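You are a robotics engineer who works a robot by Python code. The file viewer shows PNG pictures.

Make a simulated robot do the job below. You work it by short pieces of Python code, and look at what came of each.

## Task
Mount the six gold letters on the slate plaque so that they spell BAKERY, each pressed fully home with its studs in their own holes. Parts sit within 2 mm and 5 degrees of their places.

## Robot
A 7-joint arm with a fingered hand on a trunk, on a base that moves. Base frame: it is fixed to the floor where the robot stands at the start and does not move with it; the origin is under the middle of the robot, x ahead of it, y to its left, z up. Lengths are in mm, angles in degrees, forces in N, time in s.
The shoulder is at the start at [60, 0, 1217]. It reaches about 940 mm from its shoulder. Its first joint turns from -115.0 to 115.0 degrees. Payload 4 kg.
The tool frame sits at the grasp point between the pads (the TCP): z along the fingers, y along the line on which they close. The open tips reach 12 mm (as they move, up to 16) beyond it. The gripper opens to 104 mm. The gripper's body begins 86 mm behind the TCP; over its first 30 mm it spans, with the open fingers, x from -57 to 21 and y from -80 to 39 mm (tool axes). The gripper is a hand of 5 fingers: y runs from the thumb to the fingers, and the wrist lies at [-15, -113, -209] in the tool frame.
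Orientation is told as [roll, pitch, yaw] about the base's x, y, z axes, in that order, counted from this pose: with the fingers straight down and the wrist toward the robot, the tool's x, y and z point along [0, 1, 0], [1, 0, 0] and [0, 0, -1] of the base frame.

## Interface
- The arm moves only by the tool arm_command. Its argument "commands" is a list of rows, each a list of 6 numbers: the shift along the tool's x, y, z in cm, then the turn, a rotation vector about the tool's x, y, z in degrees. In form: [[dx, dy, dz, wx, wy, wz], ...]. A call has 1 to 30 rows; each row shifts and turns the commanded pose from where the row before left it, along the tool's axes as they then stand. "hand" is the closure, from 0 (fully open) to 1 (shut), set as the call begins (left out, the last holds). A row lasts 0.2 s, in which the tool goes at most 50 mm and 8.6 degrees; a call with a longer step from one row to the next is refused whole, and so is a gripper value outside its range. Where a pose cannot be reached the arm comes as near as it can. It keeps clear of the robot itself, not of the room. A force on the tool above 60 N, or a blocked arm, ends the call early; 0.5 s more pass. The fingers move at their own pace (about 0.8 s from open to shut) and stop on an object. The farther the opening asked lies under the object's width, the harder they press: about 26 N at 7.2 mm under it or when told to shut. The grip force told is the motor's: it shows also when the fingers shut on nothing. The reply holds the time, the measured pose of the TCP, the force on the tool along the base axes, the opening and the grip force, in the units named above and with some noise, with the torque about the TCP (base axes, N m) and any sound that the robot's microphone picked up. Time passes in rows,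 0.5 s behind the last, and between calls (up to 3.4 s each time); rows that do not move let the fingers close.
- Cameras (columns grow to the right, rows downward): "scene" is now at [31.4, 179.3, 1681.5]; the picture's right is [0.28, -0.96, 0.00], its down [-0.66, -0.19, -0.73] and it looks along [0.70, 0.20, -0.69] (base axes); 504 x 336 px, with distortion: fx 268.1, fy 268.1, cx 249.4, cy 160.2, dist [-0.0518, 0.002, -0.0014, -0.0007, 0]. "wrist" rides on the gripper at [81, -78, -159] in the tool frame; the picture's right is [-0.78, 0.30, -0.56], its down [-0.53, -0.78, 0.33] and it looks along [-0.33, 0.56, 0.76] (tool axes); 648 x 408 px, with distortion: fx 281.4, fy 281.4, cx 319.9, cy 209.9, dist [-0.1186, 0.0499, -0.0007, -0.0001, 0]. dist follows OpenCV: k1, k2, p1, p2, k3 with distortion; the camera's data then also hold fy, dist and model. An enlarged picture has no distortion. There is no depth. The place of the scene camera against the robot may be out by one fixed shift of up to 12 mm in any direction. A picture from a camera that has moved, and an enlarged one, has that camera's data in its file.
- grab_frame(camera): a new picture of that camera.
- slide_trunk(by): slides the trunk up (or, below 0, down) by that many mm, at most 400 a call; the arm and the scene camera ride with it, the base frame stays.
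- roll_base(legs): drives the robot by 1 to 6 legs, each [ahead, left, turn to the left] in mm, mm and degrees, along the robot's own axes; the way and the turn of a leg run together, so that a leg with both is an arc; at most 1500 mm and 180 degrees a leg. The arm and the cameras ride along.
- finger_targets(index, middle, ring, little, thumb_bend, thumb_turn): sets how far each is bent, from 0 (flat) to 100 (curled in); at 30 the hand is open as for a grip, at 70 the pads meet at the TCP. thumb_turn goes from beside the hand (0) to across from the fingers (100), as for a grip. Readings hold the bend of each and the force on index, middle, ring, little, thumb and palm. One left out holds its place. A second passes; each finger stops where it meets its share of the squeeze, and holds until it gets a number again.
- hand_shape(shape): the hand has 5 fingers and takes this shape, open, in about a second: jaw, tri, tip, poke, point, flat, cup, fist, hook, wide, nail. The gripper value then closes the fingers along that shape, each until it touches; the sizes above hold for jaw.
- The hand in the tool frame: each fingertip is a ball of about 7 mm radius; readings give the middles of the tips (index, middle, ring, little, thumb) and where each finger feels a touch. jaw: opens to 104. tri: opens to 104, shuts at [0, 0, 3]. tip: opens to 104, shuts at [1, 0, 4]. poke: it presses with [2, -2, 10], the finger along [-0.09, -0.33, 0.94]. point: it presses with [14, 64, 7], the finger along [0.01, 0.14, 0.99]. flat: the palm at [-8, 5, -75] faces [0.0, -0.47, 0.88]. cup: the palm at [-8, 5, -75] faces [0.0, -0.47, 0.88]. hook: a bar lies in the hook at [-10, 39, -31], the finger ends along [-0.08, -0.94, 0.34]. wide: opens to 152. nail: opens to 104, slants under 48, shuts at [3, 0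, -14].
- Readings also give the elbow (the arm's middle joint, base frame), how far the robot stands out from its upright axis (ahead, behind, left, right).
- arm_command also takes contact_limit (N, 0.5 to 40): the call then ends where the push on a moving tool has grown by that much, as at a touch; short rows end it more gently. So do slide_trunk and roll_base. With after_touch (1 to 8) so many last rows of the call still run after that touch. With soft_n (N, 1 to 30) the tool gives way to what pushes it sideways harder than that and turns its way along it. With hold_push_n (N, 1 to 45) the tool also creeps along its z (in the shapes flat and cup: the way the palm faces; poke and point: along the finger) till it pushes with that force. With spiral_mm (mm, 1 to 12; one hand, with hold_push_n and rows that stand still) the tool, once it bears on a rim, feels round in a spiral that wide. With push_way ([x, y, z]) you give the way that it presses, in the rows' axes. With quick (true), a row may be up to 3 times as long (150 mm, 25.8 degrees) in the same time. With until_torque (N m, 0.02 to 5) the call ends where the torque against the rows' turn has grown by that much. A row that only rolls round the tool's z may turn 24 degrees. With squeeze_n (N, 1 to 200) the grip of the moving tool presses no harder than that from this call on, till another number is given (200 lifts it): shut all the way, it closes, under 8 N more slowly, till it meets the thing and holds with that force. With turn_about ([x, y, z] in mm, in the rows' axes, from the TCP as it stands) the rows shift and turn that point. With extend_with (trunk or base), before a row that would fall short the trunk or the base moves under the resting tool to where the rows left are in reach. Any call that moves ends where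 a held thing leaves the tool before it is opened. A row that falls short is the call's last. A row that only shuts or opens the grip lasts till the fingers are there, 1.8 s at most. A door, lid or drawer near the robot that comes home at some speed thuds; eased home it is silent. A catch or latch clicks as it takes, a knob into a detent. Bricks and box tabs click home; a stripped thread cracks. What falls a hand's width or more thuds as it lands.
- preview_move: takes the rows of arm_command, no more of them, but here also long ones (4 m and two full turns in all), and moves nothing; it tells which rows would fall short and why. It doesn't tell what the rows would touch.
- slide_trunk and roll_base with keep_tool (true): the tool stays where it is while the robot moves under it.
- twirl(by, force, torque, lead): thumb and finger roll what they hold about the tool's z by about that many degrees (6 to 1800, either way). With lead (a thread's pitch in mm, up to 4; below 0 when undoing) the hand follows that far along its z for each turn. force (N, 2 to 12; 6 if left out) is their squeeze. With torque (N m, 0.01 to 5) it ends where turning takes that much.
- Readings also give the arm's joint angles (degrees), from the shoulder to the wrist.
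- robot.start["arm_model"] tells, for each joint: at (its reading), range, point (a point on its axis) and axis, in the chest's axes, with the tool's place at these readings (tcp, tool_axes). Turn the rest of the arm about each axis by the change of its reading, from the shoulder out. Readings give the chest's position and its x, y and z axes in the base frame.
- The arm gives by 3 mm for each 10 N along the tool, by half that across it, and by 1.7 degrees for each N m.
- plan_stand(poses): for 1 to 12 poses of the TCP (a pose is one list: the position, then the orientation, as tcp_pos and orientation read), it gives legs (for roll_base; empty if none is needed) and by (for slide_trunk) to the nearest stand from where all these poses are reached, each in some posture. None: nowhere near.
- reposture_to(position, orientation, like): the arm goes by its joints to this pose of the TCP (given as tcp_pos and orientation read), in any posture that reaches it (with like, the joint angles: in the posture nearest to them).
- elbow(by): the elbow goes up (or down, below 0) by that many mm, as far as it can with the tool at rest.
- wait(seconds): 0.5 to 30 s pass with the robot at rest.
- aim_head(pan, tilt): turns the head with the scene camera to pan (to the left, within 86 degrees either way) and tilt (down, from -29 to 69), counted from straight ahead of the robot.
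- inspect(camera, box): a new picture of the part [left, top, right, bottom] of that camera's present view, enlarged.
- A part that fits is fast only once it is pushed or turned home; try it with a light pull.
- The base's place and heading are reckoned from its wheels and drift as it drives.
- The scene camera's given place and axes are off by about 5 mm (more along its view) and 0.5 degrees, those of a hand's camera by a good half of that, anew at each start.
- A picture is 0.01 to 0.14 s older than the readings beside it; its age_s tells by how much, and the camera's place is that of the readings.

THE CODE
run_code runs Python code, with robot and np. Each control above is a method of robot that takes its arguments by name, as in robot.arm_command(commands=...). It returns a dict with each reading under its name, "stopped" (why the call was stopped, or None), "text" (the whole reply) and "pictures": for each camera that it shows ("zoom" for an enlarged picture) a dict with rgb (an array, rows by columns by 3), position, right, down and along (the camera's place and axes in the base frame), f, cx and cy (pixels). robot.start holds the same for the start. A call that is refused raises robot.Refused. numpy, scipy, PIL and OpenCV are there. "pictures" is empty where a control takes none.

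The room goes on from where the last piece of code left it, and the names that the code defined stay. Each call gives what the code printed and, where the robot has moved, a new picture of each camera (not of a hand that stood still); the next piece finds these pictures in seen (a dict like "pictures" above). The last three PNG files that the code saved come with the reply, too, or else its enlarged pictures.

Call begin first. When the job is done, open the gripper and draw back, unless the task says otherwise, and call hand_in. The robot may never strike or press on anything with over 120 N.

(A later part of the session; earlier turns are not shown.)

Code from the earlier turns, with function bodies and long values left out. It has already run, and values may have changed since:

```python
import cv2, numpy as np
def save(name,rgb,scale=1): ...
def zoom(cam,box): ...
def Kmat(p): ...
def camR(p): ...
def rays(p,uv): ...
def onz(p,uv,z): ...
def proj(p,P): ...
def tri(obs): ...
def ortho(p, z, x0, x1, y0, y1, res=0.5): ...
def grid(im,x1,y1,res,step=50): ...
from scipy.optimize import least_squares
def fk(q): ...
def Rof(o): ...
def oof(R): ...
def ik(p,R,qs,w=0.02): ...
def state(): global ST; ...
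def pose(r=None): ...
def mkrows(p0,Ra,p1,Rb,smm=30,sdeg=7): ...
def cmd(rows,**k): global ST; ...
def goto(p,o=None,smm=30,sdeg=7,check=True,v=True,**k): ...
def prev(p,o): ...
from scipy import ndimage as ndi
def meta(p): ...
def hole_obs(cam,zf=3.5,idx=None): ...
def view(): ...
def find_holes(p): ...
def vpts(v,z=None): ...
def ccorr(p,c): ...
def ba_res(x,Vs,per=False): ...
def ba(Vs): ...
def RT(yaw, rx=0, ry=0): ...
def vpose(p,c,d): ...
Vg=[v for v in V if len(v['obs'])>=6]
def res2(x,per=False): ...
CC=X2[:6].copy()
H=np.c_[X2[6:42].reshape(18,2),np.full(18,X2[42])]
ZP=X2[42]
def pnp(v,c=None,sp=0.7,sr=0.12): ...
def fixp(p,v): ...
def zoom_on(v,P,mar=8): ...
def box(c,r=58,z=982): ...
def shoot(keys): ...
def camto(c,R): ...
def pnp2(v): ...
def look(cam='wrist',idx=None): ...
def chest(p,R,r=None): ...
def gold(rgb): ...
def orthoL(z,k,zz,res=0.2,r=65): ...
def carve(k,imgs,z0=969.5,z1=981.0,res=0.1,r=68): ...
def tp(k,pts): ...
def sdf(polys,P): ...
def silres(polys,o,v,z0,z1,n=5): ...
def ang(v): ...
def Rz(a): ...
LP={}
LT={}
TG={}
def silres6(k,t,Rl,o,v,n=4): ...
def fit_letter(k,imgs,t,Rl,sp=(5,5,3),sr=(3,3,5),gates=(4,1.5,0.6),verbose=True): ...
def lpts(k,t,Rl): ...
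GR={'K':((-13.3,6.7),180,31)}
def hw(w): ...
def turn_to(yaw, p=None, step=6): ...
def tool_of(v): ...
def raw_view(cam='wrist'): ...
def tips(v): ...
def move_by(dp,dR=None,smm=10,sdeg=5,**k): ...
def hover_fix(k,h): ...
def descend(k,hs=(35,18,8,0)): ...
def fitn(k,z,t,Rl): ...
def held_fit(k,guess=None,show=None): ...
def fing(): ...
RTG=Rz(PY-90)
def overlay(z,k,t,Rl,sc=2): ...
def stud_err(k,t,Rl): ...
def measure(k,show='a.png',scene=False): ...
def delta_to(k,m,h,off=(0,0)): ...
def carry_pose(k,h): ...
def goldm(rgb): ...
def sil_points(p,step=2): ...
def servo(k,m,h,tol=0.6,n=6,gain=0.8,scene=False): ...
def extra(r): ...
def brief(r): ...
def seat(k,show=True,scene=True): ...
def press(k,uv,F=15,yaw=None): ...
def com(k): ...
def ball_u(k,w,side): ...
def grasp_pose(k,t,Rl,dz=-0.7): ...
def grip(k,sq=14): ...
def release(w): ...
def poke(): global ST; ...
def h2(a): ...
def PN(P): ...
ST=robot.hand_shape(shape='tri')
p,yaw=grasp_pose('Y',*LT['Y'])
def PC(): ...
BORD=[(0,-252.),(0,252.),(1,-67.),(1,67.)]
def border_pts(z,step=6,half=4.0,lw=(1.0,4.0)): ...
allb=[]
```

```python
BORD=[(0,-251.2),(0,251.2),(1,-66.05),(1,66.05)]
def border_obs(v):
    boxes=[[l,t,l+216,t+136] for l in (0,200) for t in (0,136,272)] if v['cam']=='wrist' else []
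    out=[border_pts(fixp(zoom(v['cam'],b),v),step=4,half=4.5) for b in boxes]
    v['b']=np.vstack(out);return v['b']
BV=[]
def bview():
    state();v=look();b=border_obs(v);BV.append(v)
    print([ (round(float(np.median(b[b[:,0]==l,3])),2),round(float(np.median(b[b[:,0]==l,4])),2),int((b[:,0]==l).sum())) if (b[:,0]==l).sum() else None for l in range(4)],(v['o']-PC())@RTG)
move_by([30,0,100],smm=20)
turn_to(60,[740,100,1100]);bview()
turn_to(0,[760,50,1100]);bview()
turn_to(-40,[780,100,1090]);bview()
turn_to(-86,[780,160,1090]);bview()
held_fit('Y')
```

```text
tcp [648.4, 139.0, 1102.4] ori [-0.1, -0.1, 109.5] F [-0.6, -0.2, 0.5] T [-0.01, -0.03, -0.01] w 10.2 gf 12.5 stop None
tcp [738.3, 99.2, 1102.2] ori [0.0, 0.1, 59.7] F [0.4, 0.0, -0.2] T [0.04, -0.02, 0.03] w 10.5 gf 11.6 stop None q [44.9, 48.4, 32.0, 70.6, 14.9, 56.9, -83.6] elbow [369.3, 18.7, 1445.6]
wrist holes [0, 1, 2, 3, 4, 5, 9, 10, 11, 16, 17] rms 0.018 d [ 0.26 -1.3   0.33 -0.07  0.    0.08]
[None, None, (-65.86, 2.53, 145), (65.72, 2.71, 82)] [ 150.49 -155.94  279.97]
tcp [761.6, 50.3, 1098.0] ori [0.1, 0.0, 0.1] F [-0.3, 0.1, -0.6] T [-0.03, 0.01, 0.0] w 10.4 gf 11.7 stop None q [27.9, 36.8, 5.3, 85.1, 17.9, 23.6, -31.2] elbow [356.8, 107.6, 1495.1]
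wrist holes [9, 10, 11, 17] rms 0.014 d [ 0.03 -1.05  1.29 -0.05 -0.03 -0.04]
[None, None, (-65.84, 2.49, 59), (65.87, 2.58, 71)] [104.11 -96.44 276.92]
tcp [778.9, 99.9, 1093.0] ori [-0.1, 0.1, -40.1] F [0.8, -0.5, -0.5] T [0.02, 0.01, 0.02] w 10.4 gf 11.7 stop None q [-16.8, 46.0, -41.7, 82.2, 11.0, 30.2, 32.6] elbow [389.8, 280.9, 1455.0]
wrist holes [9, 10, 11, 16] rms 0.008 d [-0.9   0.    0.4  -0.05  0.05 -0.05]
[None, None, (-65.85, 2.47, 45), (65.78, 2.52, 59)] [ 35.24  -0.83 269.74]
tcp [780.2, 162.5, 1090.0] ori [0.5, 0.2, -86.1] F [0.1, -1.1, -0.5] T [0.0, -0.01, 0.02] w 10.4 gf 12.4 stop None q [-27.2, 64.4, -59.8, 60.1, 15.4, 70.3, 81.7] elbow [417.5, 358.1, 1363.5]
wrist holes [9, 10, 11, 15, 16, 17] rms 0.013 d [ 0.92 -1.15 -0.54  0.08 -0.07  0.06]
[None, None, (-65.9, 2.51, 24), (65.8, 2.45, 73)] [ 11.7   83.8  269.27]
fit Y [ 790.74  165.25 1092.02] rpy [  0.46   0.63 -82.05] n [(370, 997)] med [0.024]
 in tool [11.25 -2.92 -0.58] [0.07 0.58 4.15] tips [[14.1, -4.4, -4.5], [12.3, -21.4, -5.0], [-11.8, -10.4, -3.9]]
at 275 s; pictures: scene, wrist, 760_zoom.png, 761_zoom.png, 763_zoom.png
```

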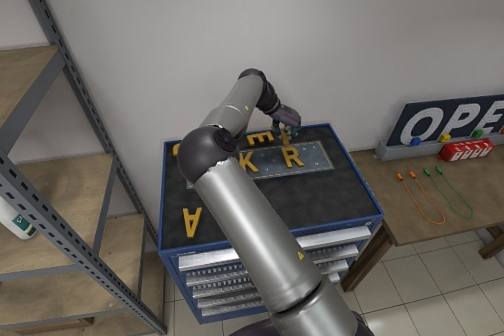

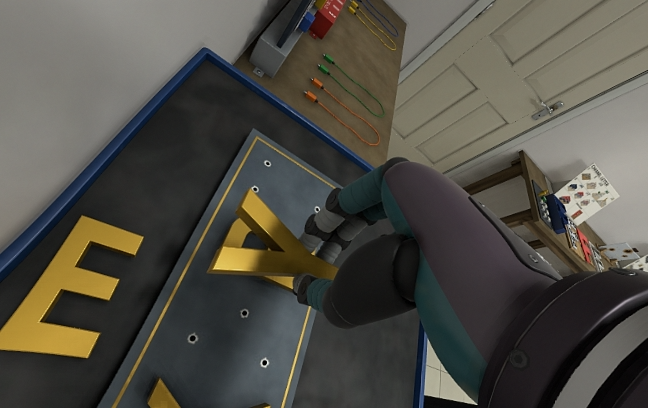

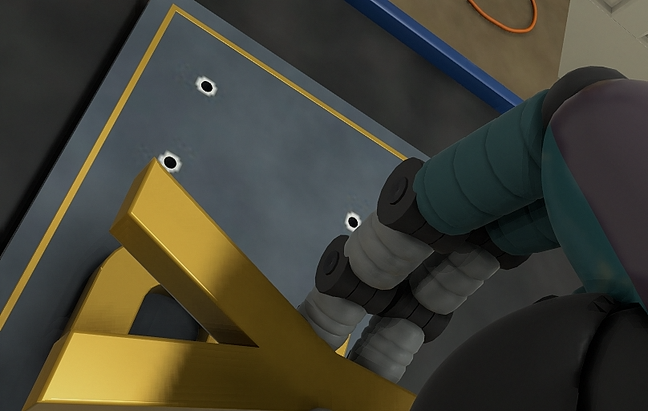

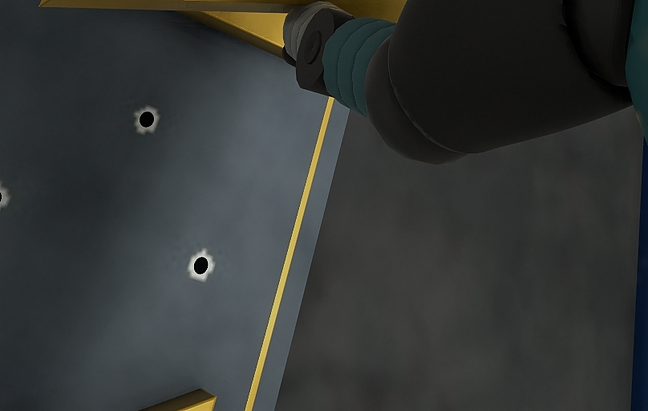

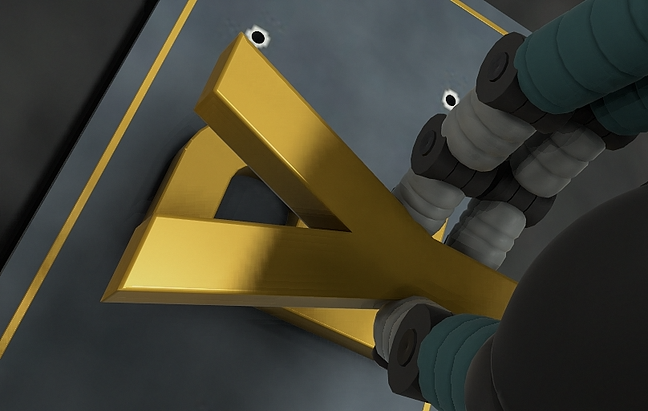

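```python
BORD=[(0,-246),(0,246),(1,-65.85),(1,65.8)]
v=look();b=border_obs(v)
print([ (round(float(np.median(b[b[:,0]==l,3])),2),round(float(np.median(b[b[:,0]==l,4])),2),int((b[:,0]==l).sum())) if (b[:,0]==l).sum() else None for l in range(4)])
e_=float(np.median(b[b[:,0]==1,3]));BORD=[(0,-e_),(0,e_),(1,-65.85),(1,65.8)]
def pnp3(v):
    b=v['b'];ax=np.array([BORD[int(l)][0] for l in b[:,0]],int);cc=np.array([BORD[int(l)][1] for l in b[:,0]]);dirs=np.c_[b[:,1:3],np.ones(len(b))]
    def parts(d):
        o,R=vpose(v['full'],CC,d);rr=[]
        for j,(a,b_,_) in v['obs'].items():
            q=R.T@(H[j]-o);rr+= [(q[0]/q[2]-a)*q[2],(q[1]/q[2]-b_)*q[2]]
        w=dirs@R.T;P=(o+w*((ZP-o[2])/w[:,2])[:,None]-PC())@RTG
        return np.array(rr),P[np.arange(len(b)),ax]-cc
    def f(d):
        a,c=parts(d);return np.r_[a/0.04,c/0.3,d[:3]/0.9,d[3:]/0.07]
    s=least_squares(f,v.get('d',np.zeros(6)),loss='soft_l1',f_scale=1.5);v['d']=s.x;v['o'],v['R']=vpose(v['full'],CC,s.x)
    a,c=parts(s.x);v['rms']=float(np.sqrt(np.mean(a**2))) if len(a) else 0;v['bres']=float(np.median(abs(c))) if len(c) else 0
    return v
DONE=['K','R']
def free_idx(): return [j for j in range(18) if 'BAKERY'[j//3] not in DONE]
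def look(cam='wrist',idx=None):
    v=pnp2(hole_obs(cam,3.5 if cam=='wrist' else 6,free_idx()));s=''
    if cam=='wrist':
        d0=v['d'].copy();b=border_obs(v);pnp3(v);s='border %s res %.2f shift %s'%(np.bincount(b[:,0].astype(int),minlength=4),v['bres'],(v['d']-d0)[:3])
    print(cam,'holes',sorted(v['obs']),'rms %.3f'%v['rms'],'d',v['d'],s);return v
p,Rt=carry_pose('Y',30);print(p,oof(Rt),prev(p,Rt)[:150])
goto(p+[0,0,25],Rt,smm=15);goto(p,Rt,smm=8);state();print(ST['joint angles'],ST['elbow'])
m=measure('Y',scene=True)
```

```text
wrist holes [9, 10, 11, 15, 16, 17] rms 0.013 d [ 0.92 -1.15 -0.55  0.07 -0.07  0.06]
[None, (246.04, 2.68, 29), (-65.9, 2.5, 24), (65.8, 2.45, 73)]
[ 782.38   40.29 1030.33] [ -0.03  -0.59 -86.72] every row is in reach
fingertips at the last pose, as now bent (base frame): [[790.0, 28.0, 1027.0], [774.0, 27.0, 1027.0], [757.0, 41.0, 1095.0], [74
tcp [782.2, 35.9, 1055.3] ori [-0.2, -0.7, -86.6] F [-0.3, 0.3, -0.1] T [-0.01, 0.01, 0.0] w 10.4 gf 12.1 stop None
tcp [781.3, 42.7, 1030.0] ori [-0.2, -0.7, -86.6] F [-0.4, -0.2, 0.0] T [-0.01, -0.02, -0.01] w 10.4 gf 12.4 stop None
[-16.1, 68.5, -56.6, 62.9, 16.0, 58.2, 75.8] [457.9, 309.8, 1339.4]
wrist holes [16] rms 0.001 d [ 1.57  0.13 -0.66  0.   -0.03 -0.02] border [ 0  7 17 40] res 0.01 shift [ 0.35 -0.09 -0.47]
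fit Y [ 792.7    45.13 1030.07] rpy [ -0.09  -0.22 -82.39] n [(501, 995)] med [0.035]
scene holes [0, 1, 2, 4, 11, 15, 17] rms 0.017 d [ 2.11 -1.73 -3.48 -0.12 -0.06 -0.36] 
 wrist only [[-1.42, -0.65, 29.06], [-1.45, -0.58, 29.21], [-1.19, -0.58, 29.26]]
fit Y [ 792.75   45.22 1030.21] rpy [ -0.16  -0.28 -82.43] n [(500, 995), (118, 1093)] med [0.04, 0.125]
 stud err (right,up,height) [[-1.46, -0.61, 29.12], [-1.48, -0.57, 29.32], [-1.28, -0.55, 29.45]] rot [-0.16 -0.28  0.14]
at 279 s; pictures: scene, wrist, b.png, a.png
```

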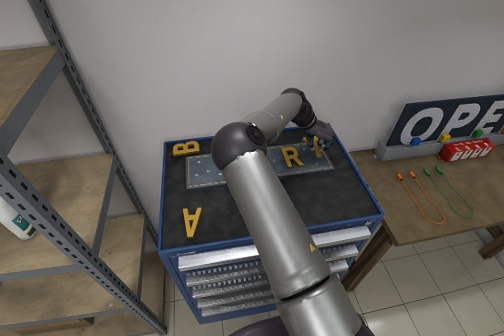

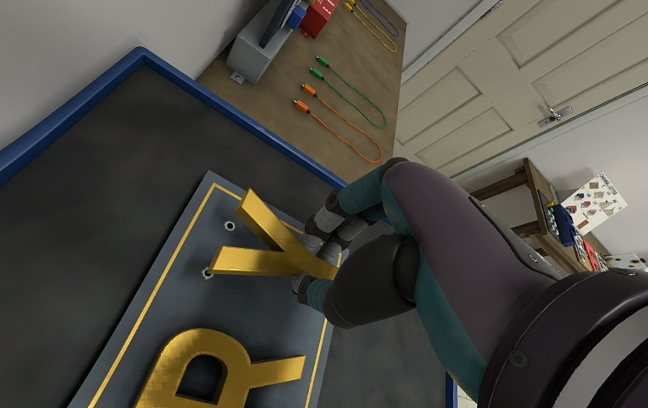

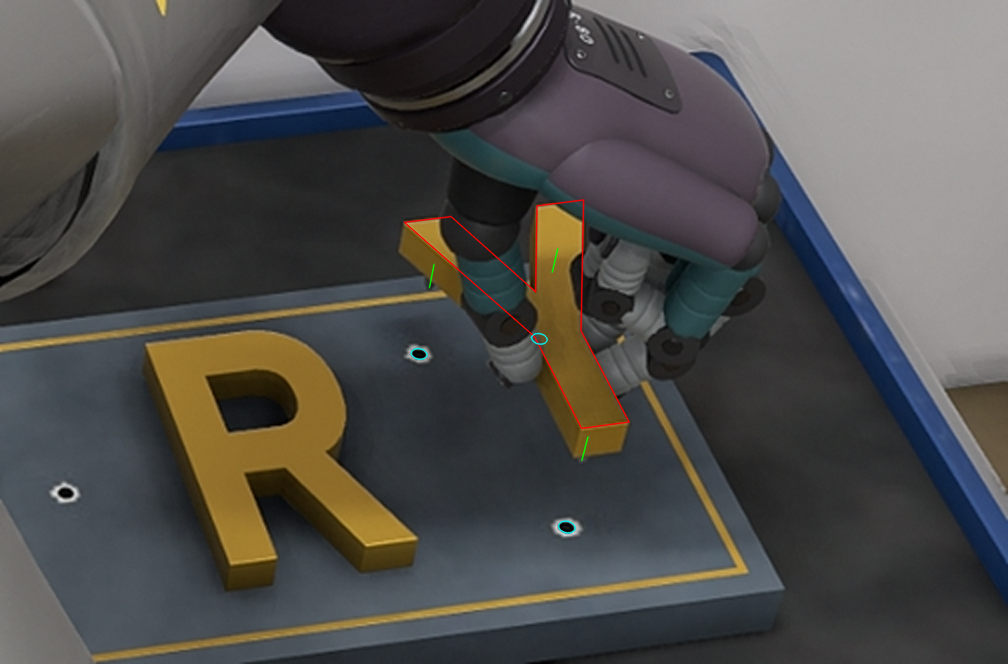

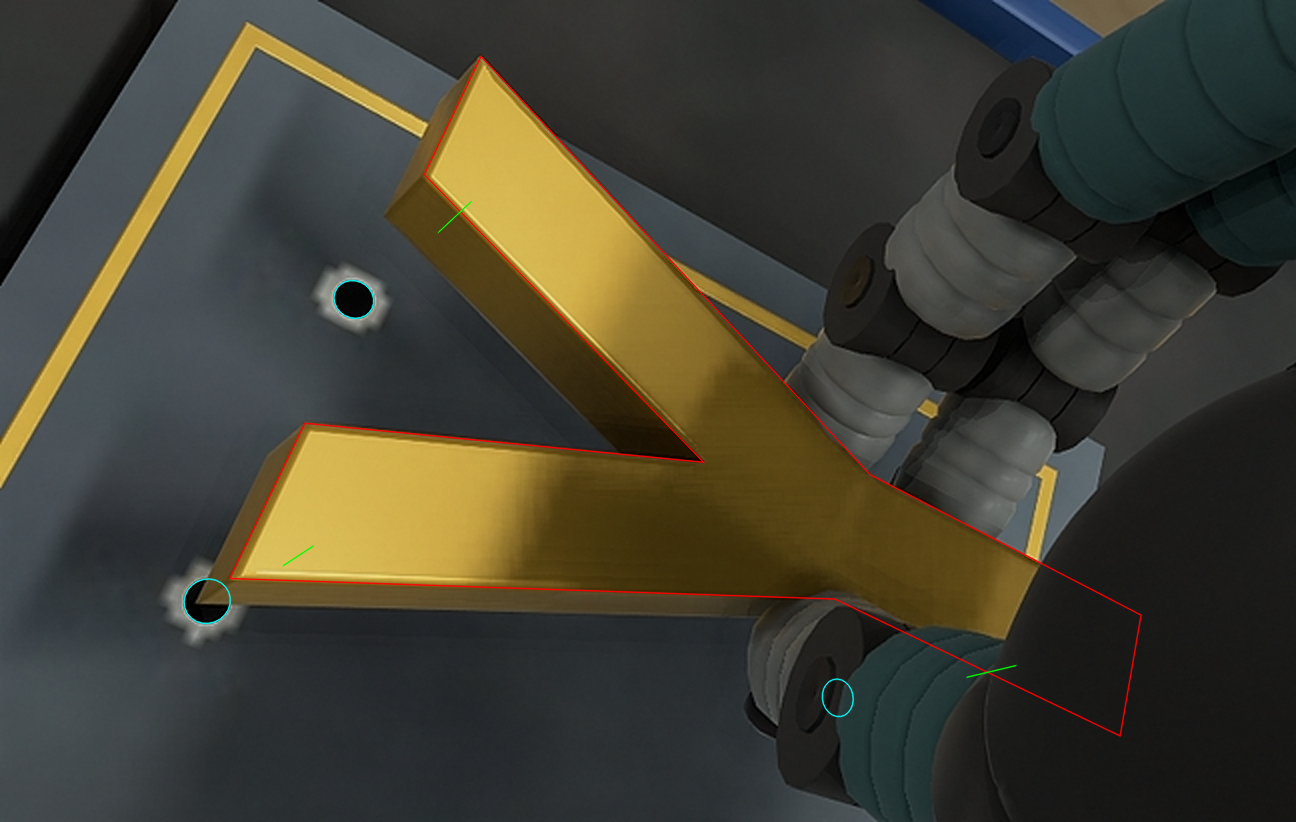

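```python
def insert(k,m):
    dp,dR=delta_to(k,m,8);move_by(dp,dR,smm=5,contact_limit=4);state();m=measure(k)
    m,ok=servo(k,m,2.0,tol=0.7,n=7,gain=0.9)
    if ok:
        r=move_by([0,0,-8],smm=1.5,contact_limit=4);state();fing()
        m=measure(k,scene=True)
    return m,ok
m,ok=insert('Y',m)
```

```text
tcp [782.3, 41.2, 1007.9] ori [-0.2, -0.3, -86.7] F [0.5, -0.3, -0.6] T [0.0, 0.0, -0.02] w 10.4 gf 12.0 stop None
wrist holes [16] rms 0.090 d [ 0.16 -0.57  1.12  0.06  0.01 -0.02] border [ 0 13 14 36] res 0.06 shift [0.17 0.01 0.84]
fit Y [ 794.14   43.07 1009.15] rpy [ -0.     0.45 -82.49] n [(500, 1034)] med [0.026]
 stud err (right,up,height) [[0.6, 0.57, 8.43], [0.57, 0.58, 8.12], [0.71, 0.61, 8.27]] rot [-0.    0.45  0.08]
cmd [-0.79 -0.53 -5.63] [ 0.   -0.41 -0.08]
tcp [782.8, 43.0, 1004.3] ori [0.1, -0.8, -87.0] F [0.4, 1.0, 0.4] T [0.01, 0.03, 0.02] w 10.4 gf 11.6 stop None
wrist holes [] rms 0.000 d [ 0.39 -1.08  0.56 -0.02  0.    0.01] border [ 0 17 13 37] res 0.01 shift [ 0.39 -1.08  0.56]
fit Y [ 794.39   44.07 1004.15] rpy [  0.15  -0.26 -82.79] n [(506, 1061)] med [0.028]
 stud err (right,up,height) [[0.13, 1.11, 3.29], [0.1, 0.91, 3.47], [-0.19, 1.05, 3.17]] rot [ 0.15 -0.26 -0.22]
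cmd [ 0.12 -0.86 -1.13] [-0.14  0.24  0.2 ]
tcp [781.3, 40.8, 1003.0] ori [0.1, -0.4, -87.0] F [-0.2, 0.2, -0.2] T [0.01, -0.01, 0.04] w 10.5 gf 12.3 stop None
wrist holes [] rms 0.000 d [ 1.23 -1.17  0.21 -0.02 -0.01  0.05] border [ 0 19 14 36] res 0.02 shift [ 1.23 -1.17  0.21]
fit Y [ 792.41   44.84 1003.27] rpy [ -1.08  -0.85 -82.38] n [(516, 1055)] med [0.029]
 stud err (right,up,height) [[-0.93, -1.37, 1.35], [-0.97, -1.28, 1.95], [-0.7, -1.27, 3.16]] rot [-1.08 -0.85  0.19]
cmd [ 0.95  0.81 -0.59] [ 0.97  0.77 -0.17]
tcp [782.1, 40.9, 1001.6] ori [0.9, 0.5, -86.9] F [-0.3, -0.3, 0.0] T [0.01, 0.01, -0.03] w 10.6 gf 12.4 stop None
wrist holes [] rms 0.000 d [-0.53 -0.63  0.23 -0.02  0.01 -0.02] border [ 0 17 13 39] res 0.01 shift [-0.53 -0.63  0.23]
fit Y [ 793.69   43.99 1003.05] rpy [ -0.05  -0.18 -82.3 ] n [(519, 1077)] med [0.027]
 stud err (right,up,height) [[-0.25, 0.17, 2.08], [-0.28, 0.31, 2.2], [0.11, 0.28, 2.2]] rot [-0.05 -0.18  0.27]
aligned
tcp [781.5, 41.2, 995.0] ori [0.9, 0.4, -87.0] F [-3.3, 1.0, 1.3] T [-0.02, 0.02, -0.03] w 9.9 gf 12.5 stop None
 w 9.9 gf 11.7 ff [7.3, 3.9, 0.1, 0.1, 11.7, 0.0] F [-3.0, 0.95, 1.72]
wrist holes [] rms 0.000 d [-1.03 -1.05 -1.04 -0.02  0.01  0.05] border [ 0 18 13 36] res 0.02 shift [-1.03 -1.05 -1.04]
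fit Y [793.12  43.63 996.69] rpy [  2.75   0.02 -82.22] n [(518, 1092)] med [0.026]
scene holes [0, 1, 2, 4, 11] rms 0.031 d [ 2.93 -1.77 -2.69 -0.12  0.   -0.37] 
 wrist only [[-0.11, 0.55, -2.23], [-0.14, 0.75, -2.24], [0.37, 0.78, -6.08]]
fit Y [793.13  43.65 996.7 ] rpy [  2.49  -0.15 -82.3 ] n [(518, 1092), (105, 1052)] med [0.034, 0.111]
 stud err (right,up,height) [[-0.01, 0.49, -2.47], [-0.04, 0.64, -2.36], [0.37, 0.68, -5.89]] rot [ 2.49 -0.15  0.27]
at 287 s; pictures: scene, wrist, b.png, a.png
```

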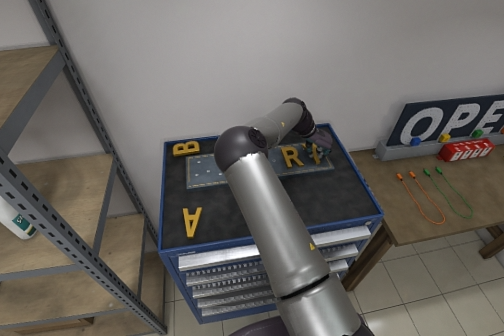

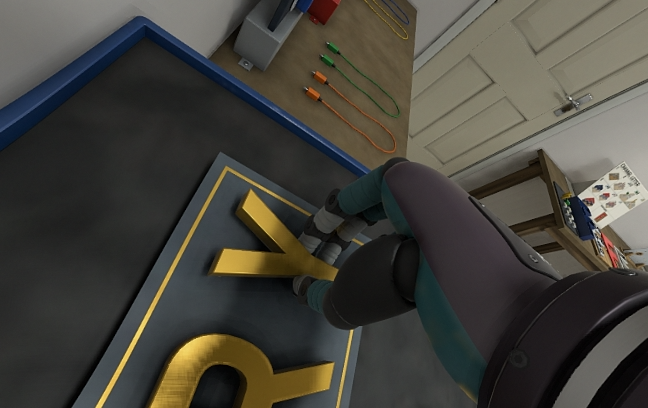

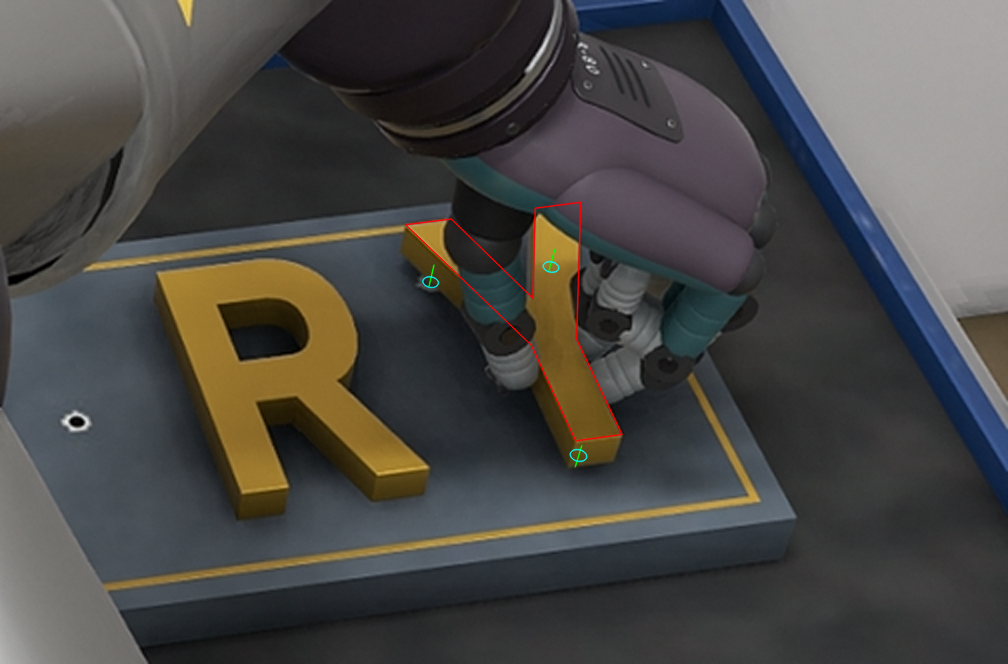

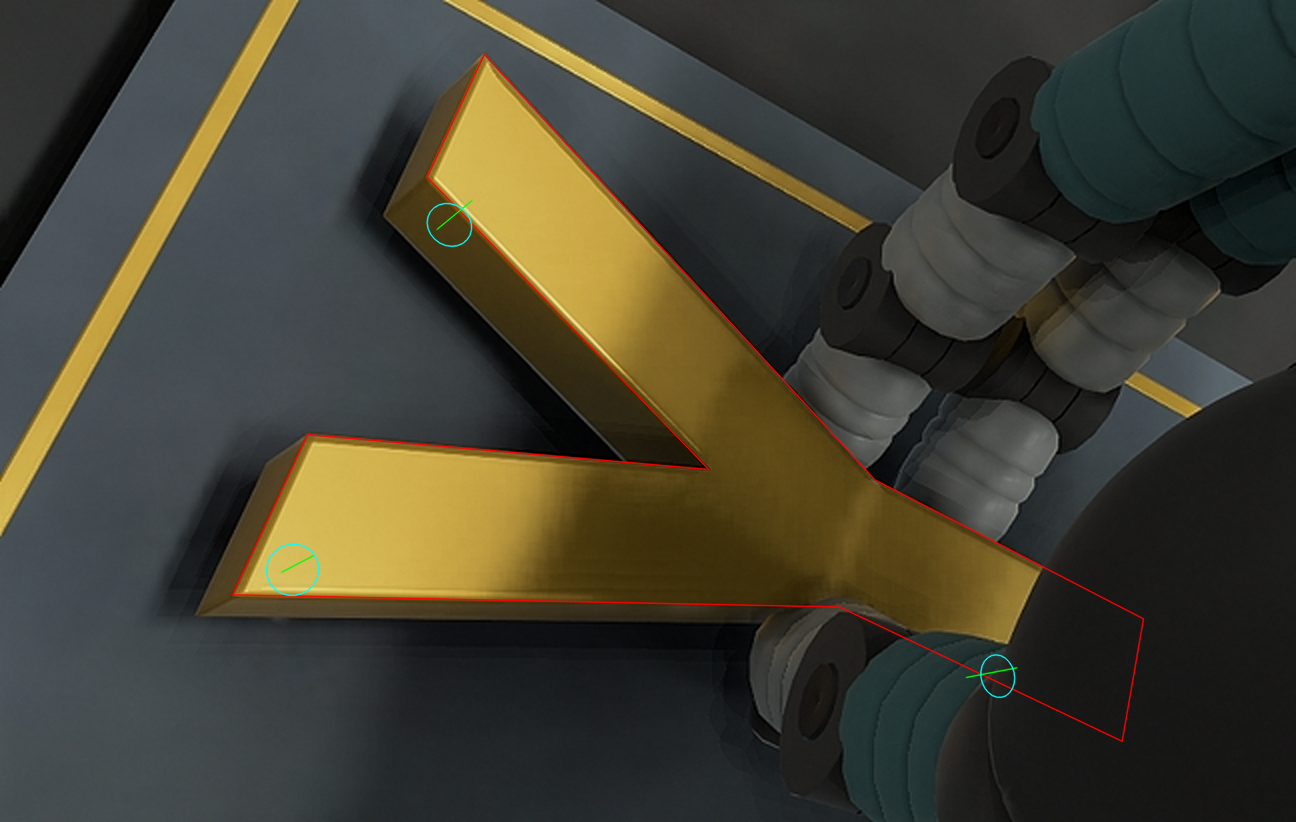

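```python
r=move_by([-1.3,0.3,-1.5],smm=1,contact_limit=5);state();fing()
m=measure('Y')
```

```text
tcp [782.1, 42.5, 992.3] ori [0.8, 0.5, -87.0] F [0.6, -1.0, -1.4] T [-0.04, -0.02, 0.04] w 9.9 gf 11.7 stop None
 w 9.9 gf 11.9 ff [6.5, 5.0, 0.0, 0.0, 10.0, 0.1] F [0.76, -1.53, 0.52]
wrist holes [] rms 0.000 d [ 0.49 -1.31 -0.09 -0.02 -0.    0.05] border [ 0 19 13 36] res 0.02 shift [ 0.49 -1.31 -0.09]
fit Y [793.52  44.27 992.5 ] rpy [  0.48  -0.23 -82.66] n [(511, 1077)] med [0.033]
 stud err (right,up,height) [[-0.28, 0.36, -8.12], [-0.31, 0.25, -7.96], [-0.42, 0.34, -8.71]] rot [ 0.48 -0.23 -0.09]
at 289 s; pictures: scene, wrist, a.png
```

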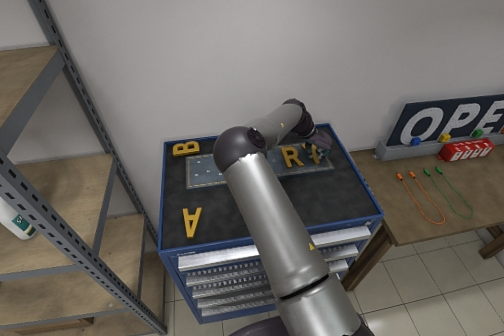

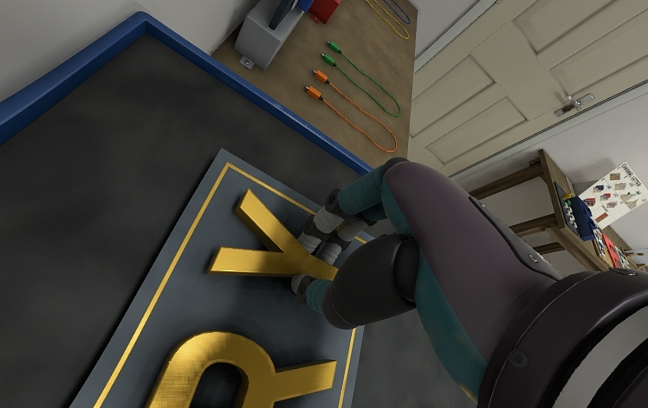

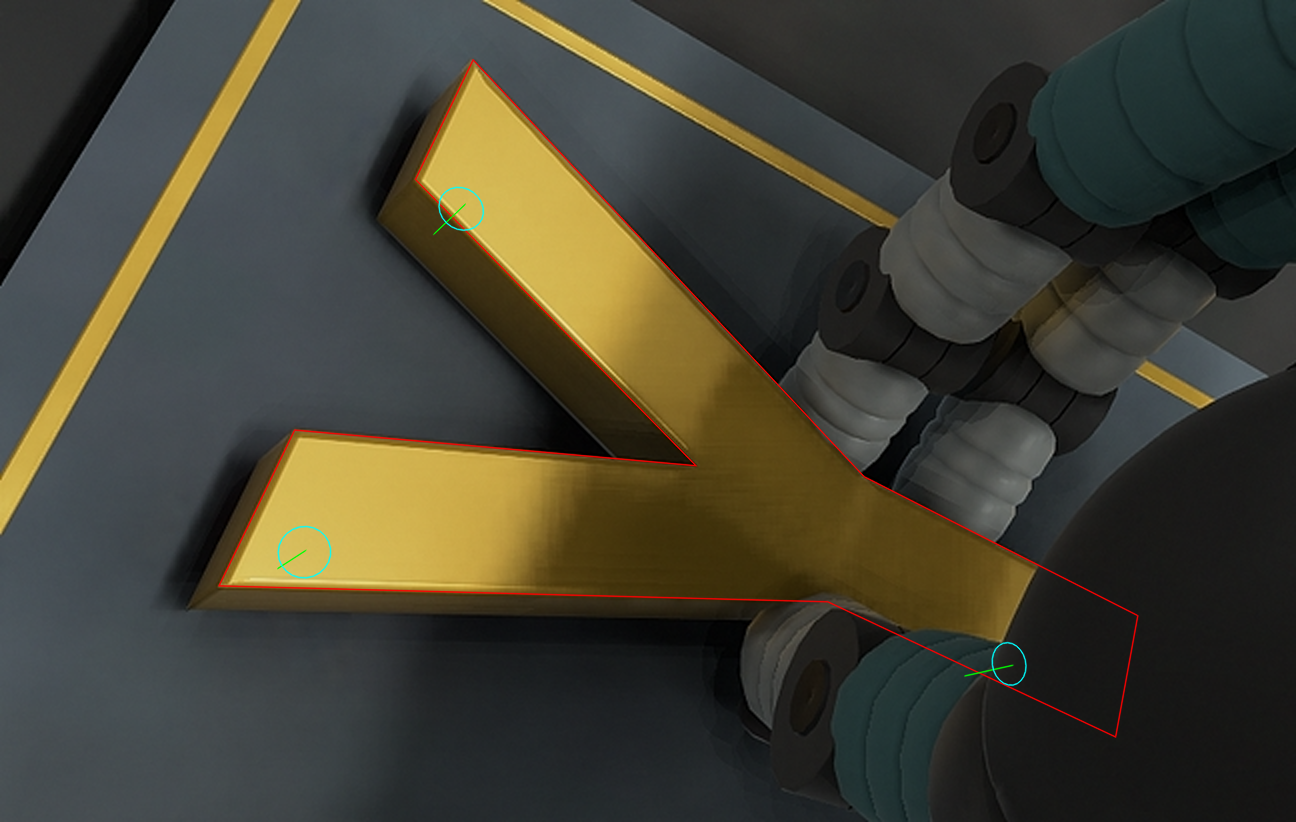

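```python
release(30);state()
t,Rl,v=seat('Y',scene=False)
assert stud_err('Y',t,Rl)[:,2].max()<-6
DONE.append('Y')
poke();press('Y',(0,1),yaw=-80)
move_by([-25,10,25],smm=10);state()
t,Rl,v=seat('Y')
```

```text
tcp [781.8, 43.0, 992.3] ori [0.8, 0.5, -87.0] F [0.5, -0.1, -0.4] T [-0.01, -0.02, 0.0] w 29.8 gf 0.0 stop None
tcp [781.3, 40.8, 1009.1] ori [0.9, 0.6, -87.0] F [-0.2, 0.3, -0.7] T [0.01, 0.01, 0.02] w 29.8 gf 0.1 stop None
tcp [781.9, 41.4, 1044.9] ori [1.0, 0.3, -86.9] F [0.3, 0.5, -0.5] T [-0.02, -0.01, 0.01] w 29.8 gf 0.1 stop None
wrist holes [] rms 0.000 d [ 1.24 -0.09  0.15 -0.02 -0.02 -0.02] border [ 0 24 25 41] res 0.01 shift [ 1.24 -0.09  0.15]
fit Y [793.21  44.11 990.43] rpy [  0.03  -0.23 -82.64] n [(586, 1388)] med [0.027]
 wrist only [[-0.18, -0.15, -10.51], [-0.21, -0.24, -10.35], [-0.29, -0.16, -10.47]]
 stud err (right,up,height) [[-0.18, -0.15, -10.51], [-0.21, -0.24, -10.35], [-0.29, -0.16, -10.47]] rot [ 0.03 -0.23 -0.07]
wrist holes [] rms 0.000 d [ 1.15 -0.13  0.89 -0.01 -0.01 -0.03] border [ 0 18 10 39] res 0.01 shift [ 1.15 -0.13  0.89]
 tip off [ 0.19  1.76 -5.13]
tcp [792.0, 46.4, 1003.7] ori [0.1, 0.2, -80.1] F [-0.4, 0.5, 0.7] T [0.0, 0.01, 0.01] w 0.1 gf 0.1 stop None
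 NOTE ['heard: snap', "stopped in row 8: the force on the tool changed by as much as was asked; the commanded pose now lies on the row's line, as far along as the tool got"]
tcp [792.3, 46.0, 1003.5] ori [0.3, -0.2, -80.0] F [-0.7, 1.8, 3.5] T [-0.02, -0.01, -0.06] w 0.1 gf 0.1 stop stopped in row 8: the force on the tool changed by as much as was asked; the commanded pose now lies on the row's line, as far along as the tool got
 w 0.1 gf 0.0 ff [2.2, 0.0, 0.0, 0.0, 0.1, 0.1] F [0.1, 0.22, 2.41]
wrist holes [] rms 0.000 d [ 0.94 -0.5  -1.37 -0.01 -0.03 -0.03] border [ 0 18  9 40] res 0.01 shift [ 0.94 -0.5  -1.37]
 tip in letter [0.71 0.51 9.87]
tcp [792.5, 46.4, 1023.7] ori [0.0, 0.3, -79.9] F [0.3, -0.3, -0.2] T [-0.01, 0.02, -0.04] w 0.1 gf 0.0 stop None
tcp [766.5, 56.8, 1049.1] ori [0.1, 0.3, -80.0] F [-0.4, 0.5, 0.6] T [-0.03, -0.01, -0.02] w 0.1 gf 0.1 stop None
wrist holes [] rms 0.000 d [ 0.83 -0.12  0.2  -0.01 -0.01  0.04] border [ 0 28 23 49] res 0.01 shift [ 0.83 -0.12  0.2 ]
fit Y [793.44  43.67 990.7 ] rpy [ -0.29  -0.62 -82.73] n [(558, 1187)] med [0.039]
 wrist only [[0.51, -0.08, -10.6], [0.48, -0.23, -10.16], [0.27, -0.12, -9.97]]
scene holes [0, 2, 11] rms 0.006 d [ 3.43 -2.45 -2.95 -0.07  0.02 -0.35] 
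fit Y [793.48  43.78 990.88] rpy [ -0.29  -0.72 -82.75] n [(558, 1187), (150, 1204)] med [0.04, 0.216]
 stud err (right,up,height) [[0.45, -0.01, -10.45], [0.42, -0.18, -9.95], [0.18, -0.06, -9.79]] rot [-0.29 -0.72 -0.18]
at 305 s; pictures: scene, wrist, b.png, a.png
```

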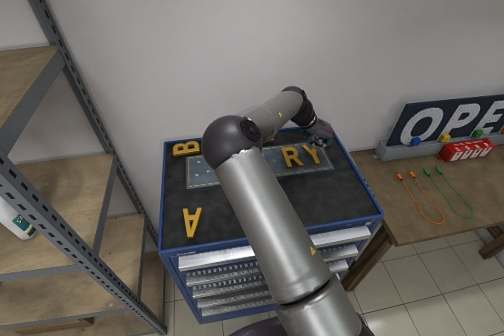

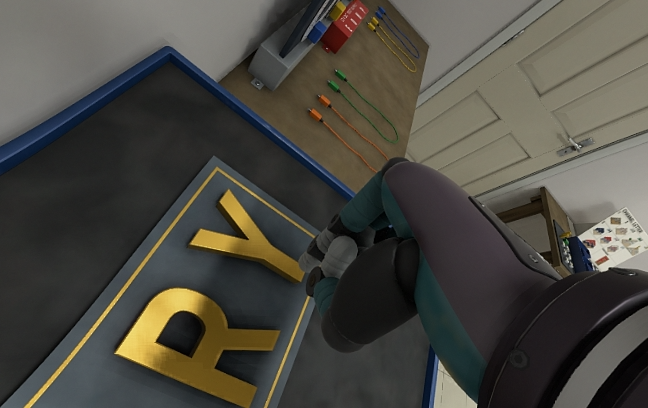

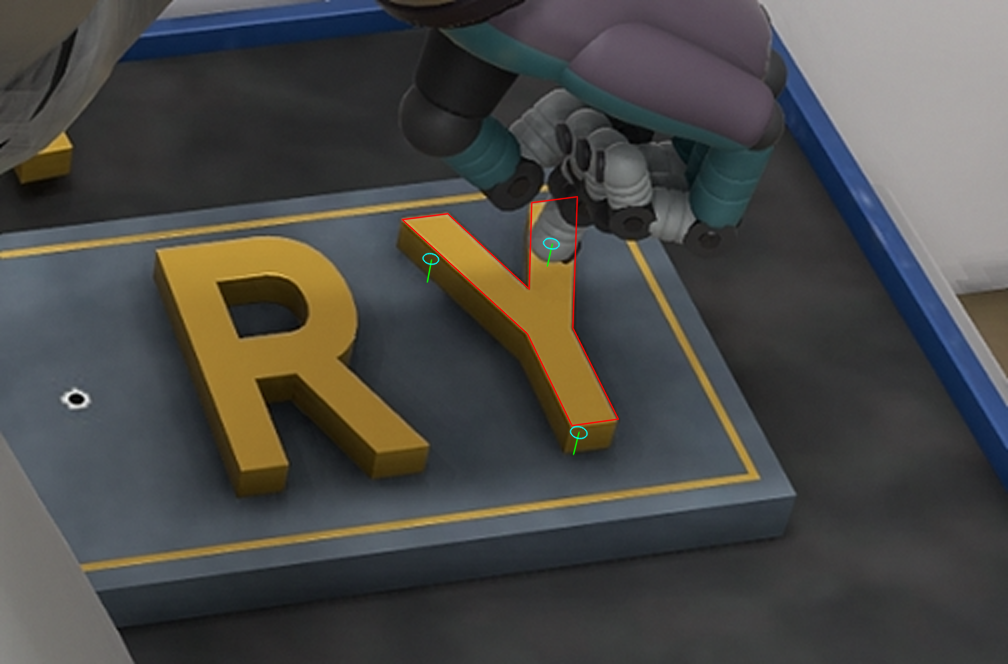

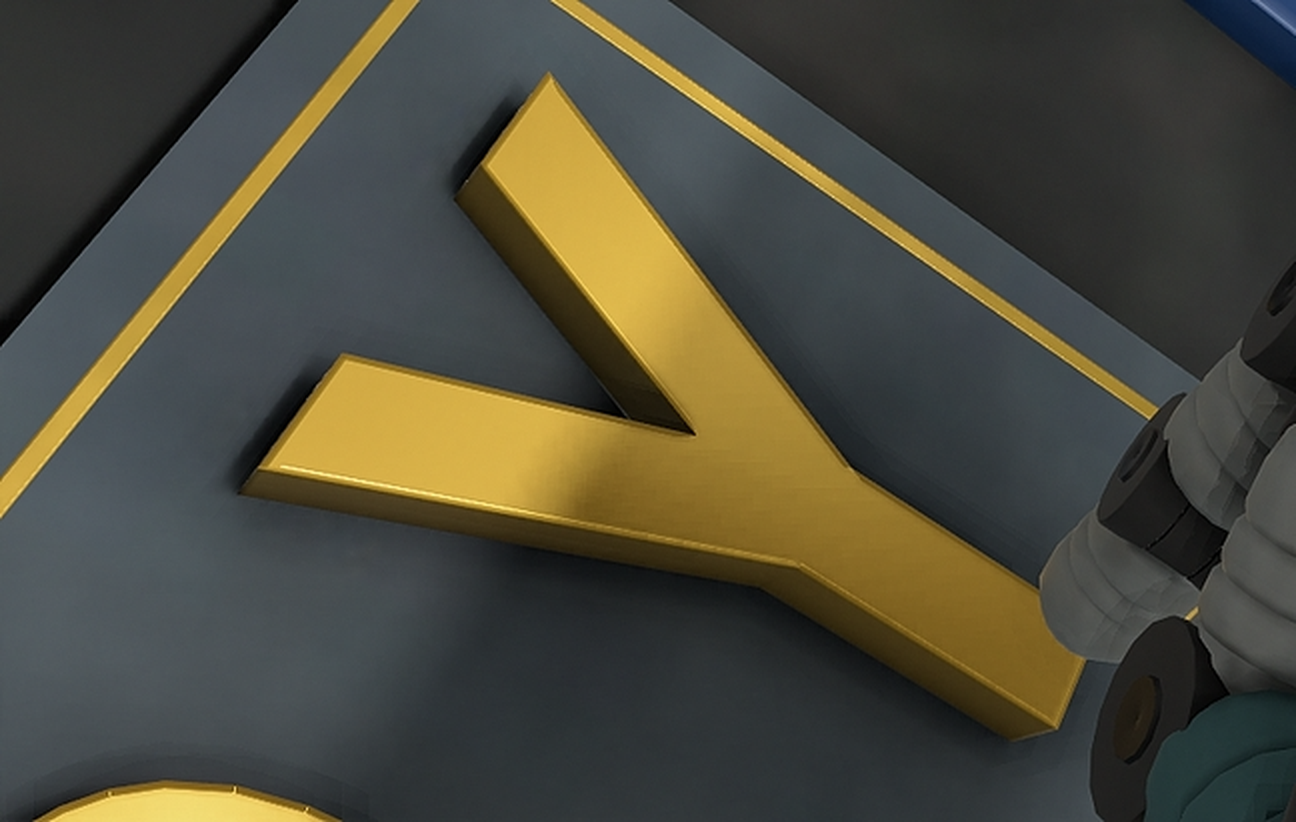

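```python
GR['A']=((0,-9),3,41)
move_by([-30,30,60],smm=20)
ST=robot.hand_shape(shape='tri');cmd([[0]*6]*4,hand=hw(60))
turn_to(0,[720,250,1130]);turn_to(70,[660,380,1110])
p,yaw=grasp_pose('A',*LT['A']);print(p,yaw);turn_to(yaw,p+[0,0,60])
print(descend('A'))
```

```text
tcp [735.4, 86.2, 1108.4] ori [0.0, 0.4, -80.1] F [-0.4, 0.1, -0.2] T [0.02, -0.03, -0.02] w 0.1 gf 0.1 stop None
tcp [720.3, 250.1, 1129.9] ori [0.0, 0.2, 0.0] F [-0.8, -0.1, -0.1] T [0.01, 0.02, -0.01] w 60.5 gf 0.0 stop None q [-13.3, 26.9, -18.1, 96.4, 9.6, 21.3, -0.4] elbow [308.5, 235.8, 1525.6]
tcp [661.6, 377.9, 1109.3] ori [-0.5, 0.2, 70.1] F [0.7, 0.6, 0.1] T [-0.02, -0.02, 0.0] w 60.5 gf 0.2 stop None q [19.3, 35.7, 31.2, 90.6, 21.0, 38.8, -73.1] elbow [362.6, 135.0, 1498.8]
[545.6  458.38 980.3 ] 94.8247671874941
tcp [544.6, 462.0, 1038.1] ori [0.2, -0.1, 94.9] F [-0.4, 0.6, 0.7] T [-0.02, -0.05, 0.01] w 60.5 gf 0.0 stop None q [15.3, 41.6, 40.3, 101.6, 18.0, 33.4, -86.9] elbow [387.8, 146.7, 1474.0]
fit A [537.64 457.58 981.04] rpy [-0.04  0.02 91.87] n [(519, 556)] med [0.02]
goal [546.63 457.87 980.35] 94.86650977258842 tool [ 545.32  460.29 1037.89] [ 0.08 -0.22 94.73]
tcp [546.4, 457.4, 1018.7] ori [0.3, -0.2, 94.8] F [-0.8, 0.8, 0.2] T [0.0, 0.03, 0.02] w 60.5 gf 0.1 stop None
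fit A [535.86 457.43 981.8 ] rpy [-0.05  0.04 91.87] n [(507, 592)] med [0.019]
goal [544.86 457.73 981.11] 94.86770569409174 tool [ 545.08  457.32 1018.09] [ 0.1  -0.17 94.72]
tcp [546.2, 458.0, 997.0] ori [-0.1, 0.4, 95.2] F [0.7, -0.6, 0.0] T [-0.01, 0.0, -0.01] w 60.5 gf 0.0 stop None
fit A [535.88 457.94 981.06] rpy [ 0.05  0.04 91.9 ] n [(467, 579)] med [0.019]
goal [544.88 458.24 980.35] 94.89758146134204 tool [544.98 457.24 998.02] [-0.04  0.32 95.14]
tcp [545.6, 460.0, 989.0] ori [-0.2, -0.2, 95.1] F [-0.3, -0.3, -0.1] T [-0.03, -0.02, 0.0] w 60.5 gf 0.1 stop None
fit A [537.2  458.45 980.11] rpy [-0.08 -0.02 91.78] n [(437, 562)] med [0.018]
goal [546.2  458.73 979.42] 94.7802482728448 tool [546.16 458.8  987.74] [-0.06 -0.11 95.11]
tcp [545.6, 457.8, 980.4] ori [-0.1, -0.1, 94.6] F [-0.4, -0.5, 0.8] T [-0.03, 0.01, 0.01] w 60.5 gf 0.0 stop None
fit A [537.66 458.55 981.28] rpy [-0.1  -0.12 91.8 ] n [(420, 597)] med [0.019]
goal [546.66 458.84 980.6 ] 94.80073914132845 tool [546.45 458.78 981.27] [-0.07 -0.12 94.61]
left [ 0.21  0.05 -0.67]
[[ 37.25   2.46  -4.02]
 [ 37.14 -15.87  -4.23]
 [-37.69 -10.93  -2.93]]
True
at 324 s; pictures: scene, wrist, a.png
```

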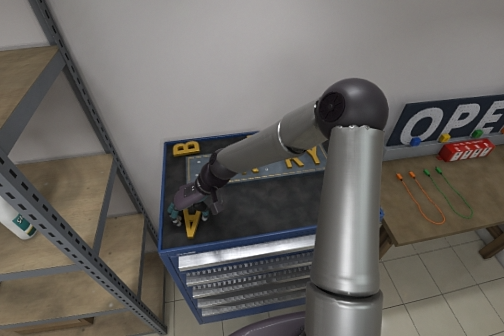

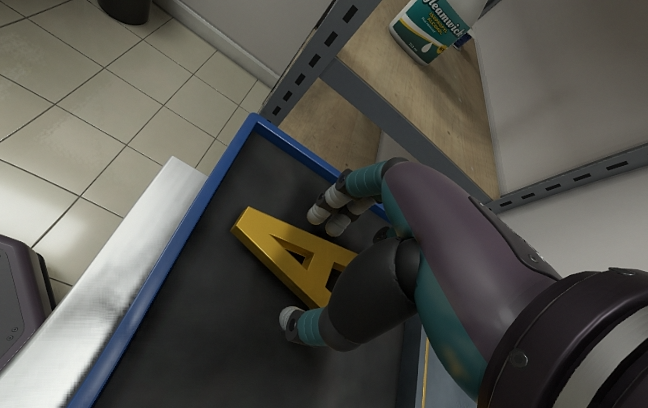

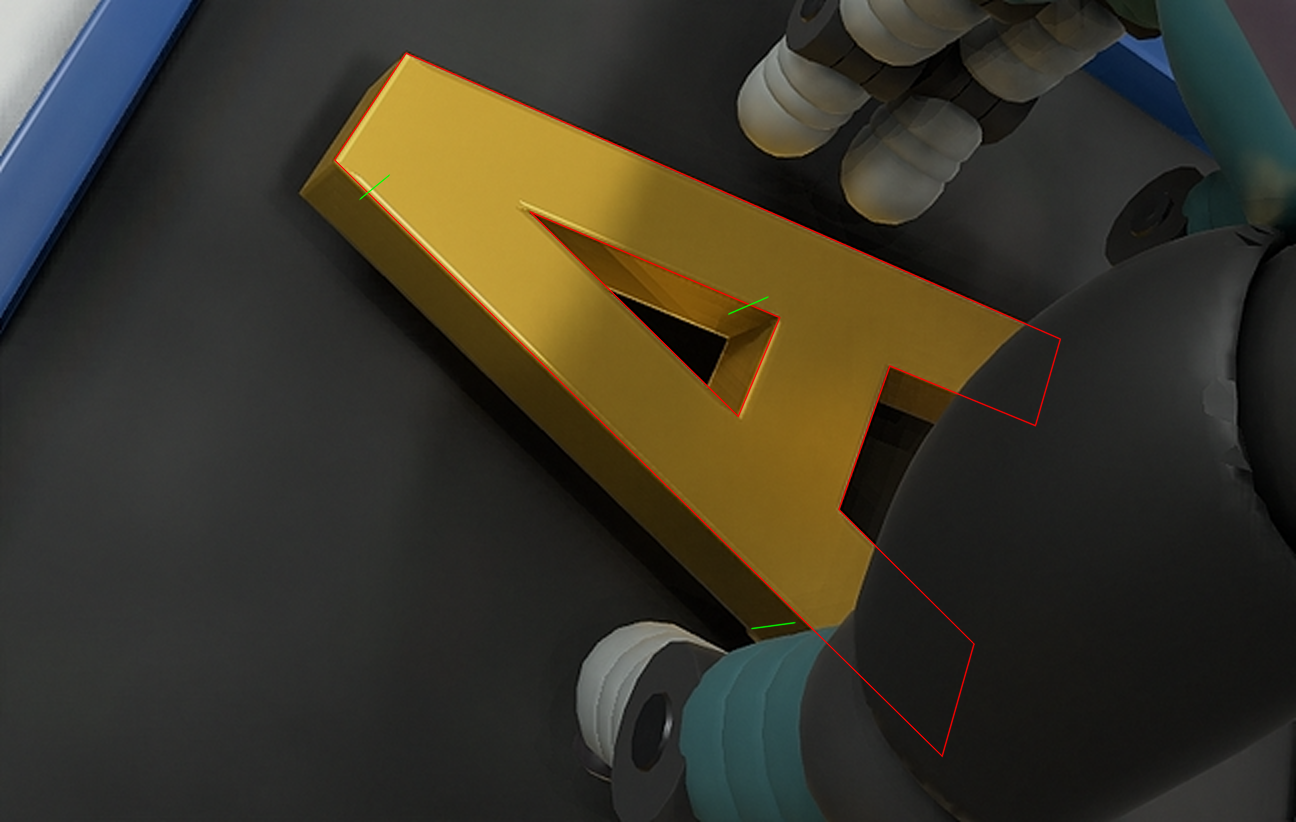

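```python
move_by([0,0,-1],contact_limit=4)
grip('A',12)
robot.wait(seconds=3);state();fing();held_fit('A')
```

```text
tcp [545.2, 459.1, 980.5] ori [0.0, -0.1, 94.6] F [0.1, -0.2, 0.3] T [0.03, 0.02, -0.03] w 60.5 gf 0.1 stop None
 w 36.0 gf 11.8 ff [4.9, 4.5, 0.0, 0.1, 9.1, 0.0] F [-0.08, -0.03, 0.18]
fit A [537.18 454.98 981.93] rpy [ 0.75 -0.15 92.66] n [(374, 485)] med [0.02]
 in tool [ 8.   -2.17 -1.9 ] [ 0.77 -0.09 -1.91] tips [[23.3, 0.9, -6.0], [26.9, -15.5, -6.3], [-26.4, -8.8, -4.5]]
tcp [545.2, 459.5, 1003.1] ori [-0.1, -0.1, 94.6] F [0.5, 0.4, -1.1] T [0.02, -0.02, -0.02] w 34.7 gf 12.3 stop None
 w 34.7 gf 12.1 ff [5.2, 5.5, 0.0, 0.0, 10.3, 0.0] F [0.14, 0.04, -0.39]
fit A [ 537.11  455.77 1004.39] rpy [ 1.64 -0.42 92.53] n [(374, 455)] med [0.026]
 in tool [ 7.59 -2.16 -1.88] [ 1.66 -0.35 -2.  ] tips [[23.3, 1.2, -6.1], [26.9, -16.4, -5.2], [-26.4, -8.5, -4.3]]
 w 34.7 gf 12.3 ff [5.1, 5.4, 0.0, 0.0, 10.3, 0.0] F [0.39, 0.14, 0.16]
fit A [ 537.19  455.78 1004.36] rpy [ 1.58 -0.45 92.5 ] n [(373, 453)] med [0.023]
 in tool [ 7.6  -2.16 -1.85] [ 1.59 -0.38 -2.03] tips [[23.3, 1.3, -6.0], [26.9, -16.4, -5.2], [-26.4, -8.6, -4.2]]
at 334 s; pictures: scene, wrist, a.png
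```

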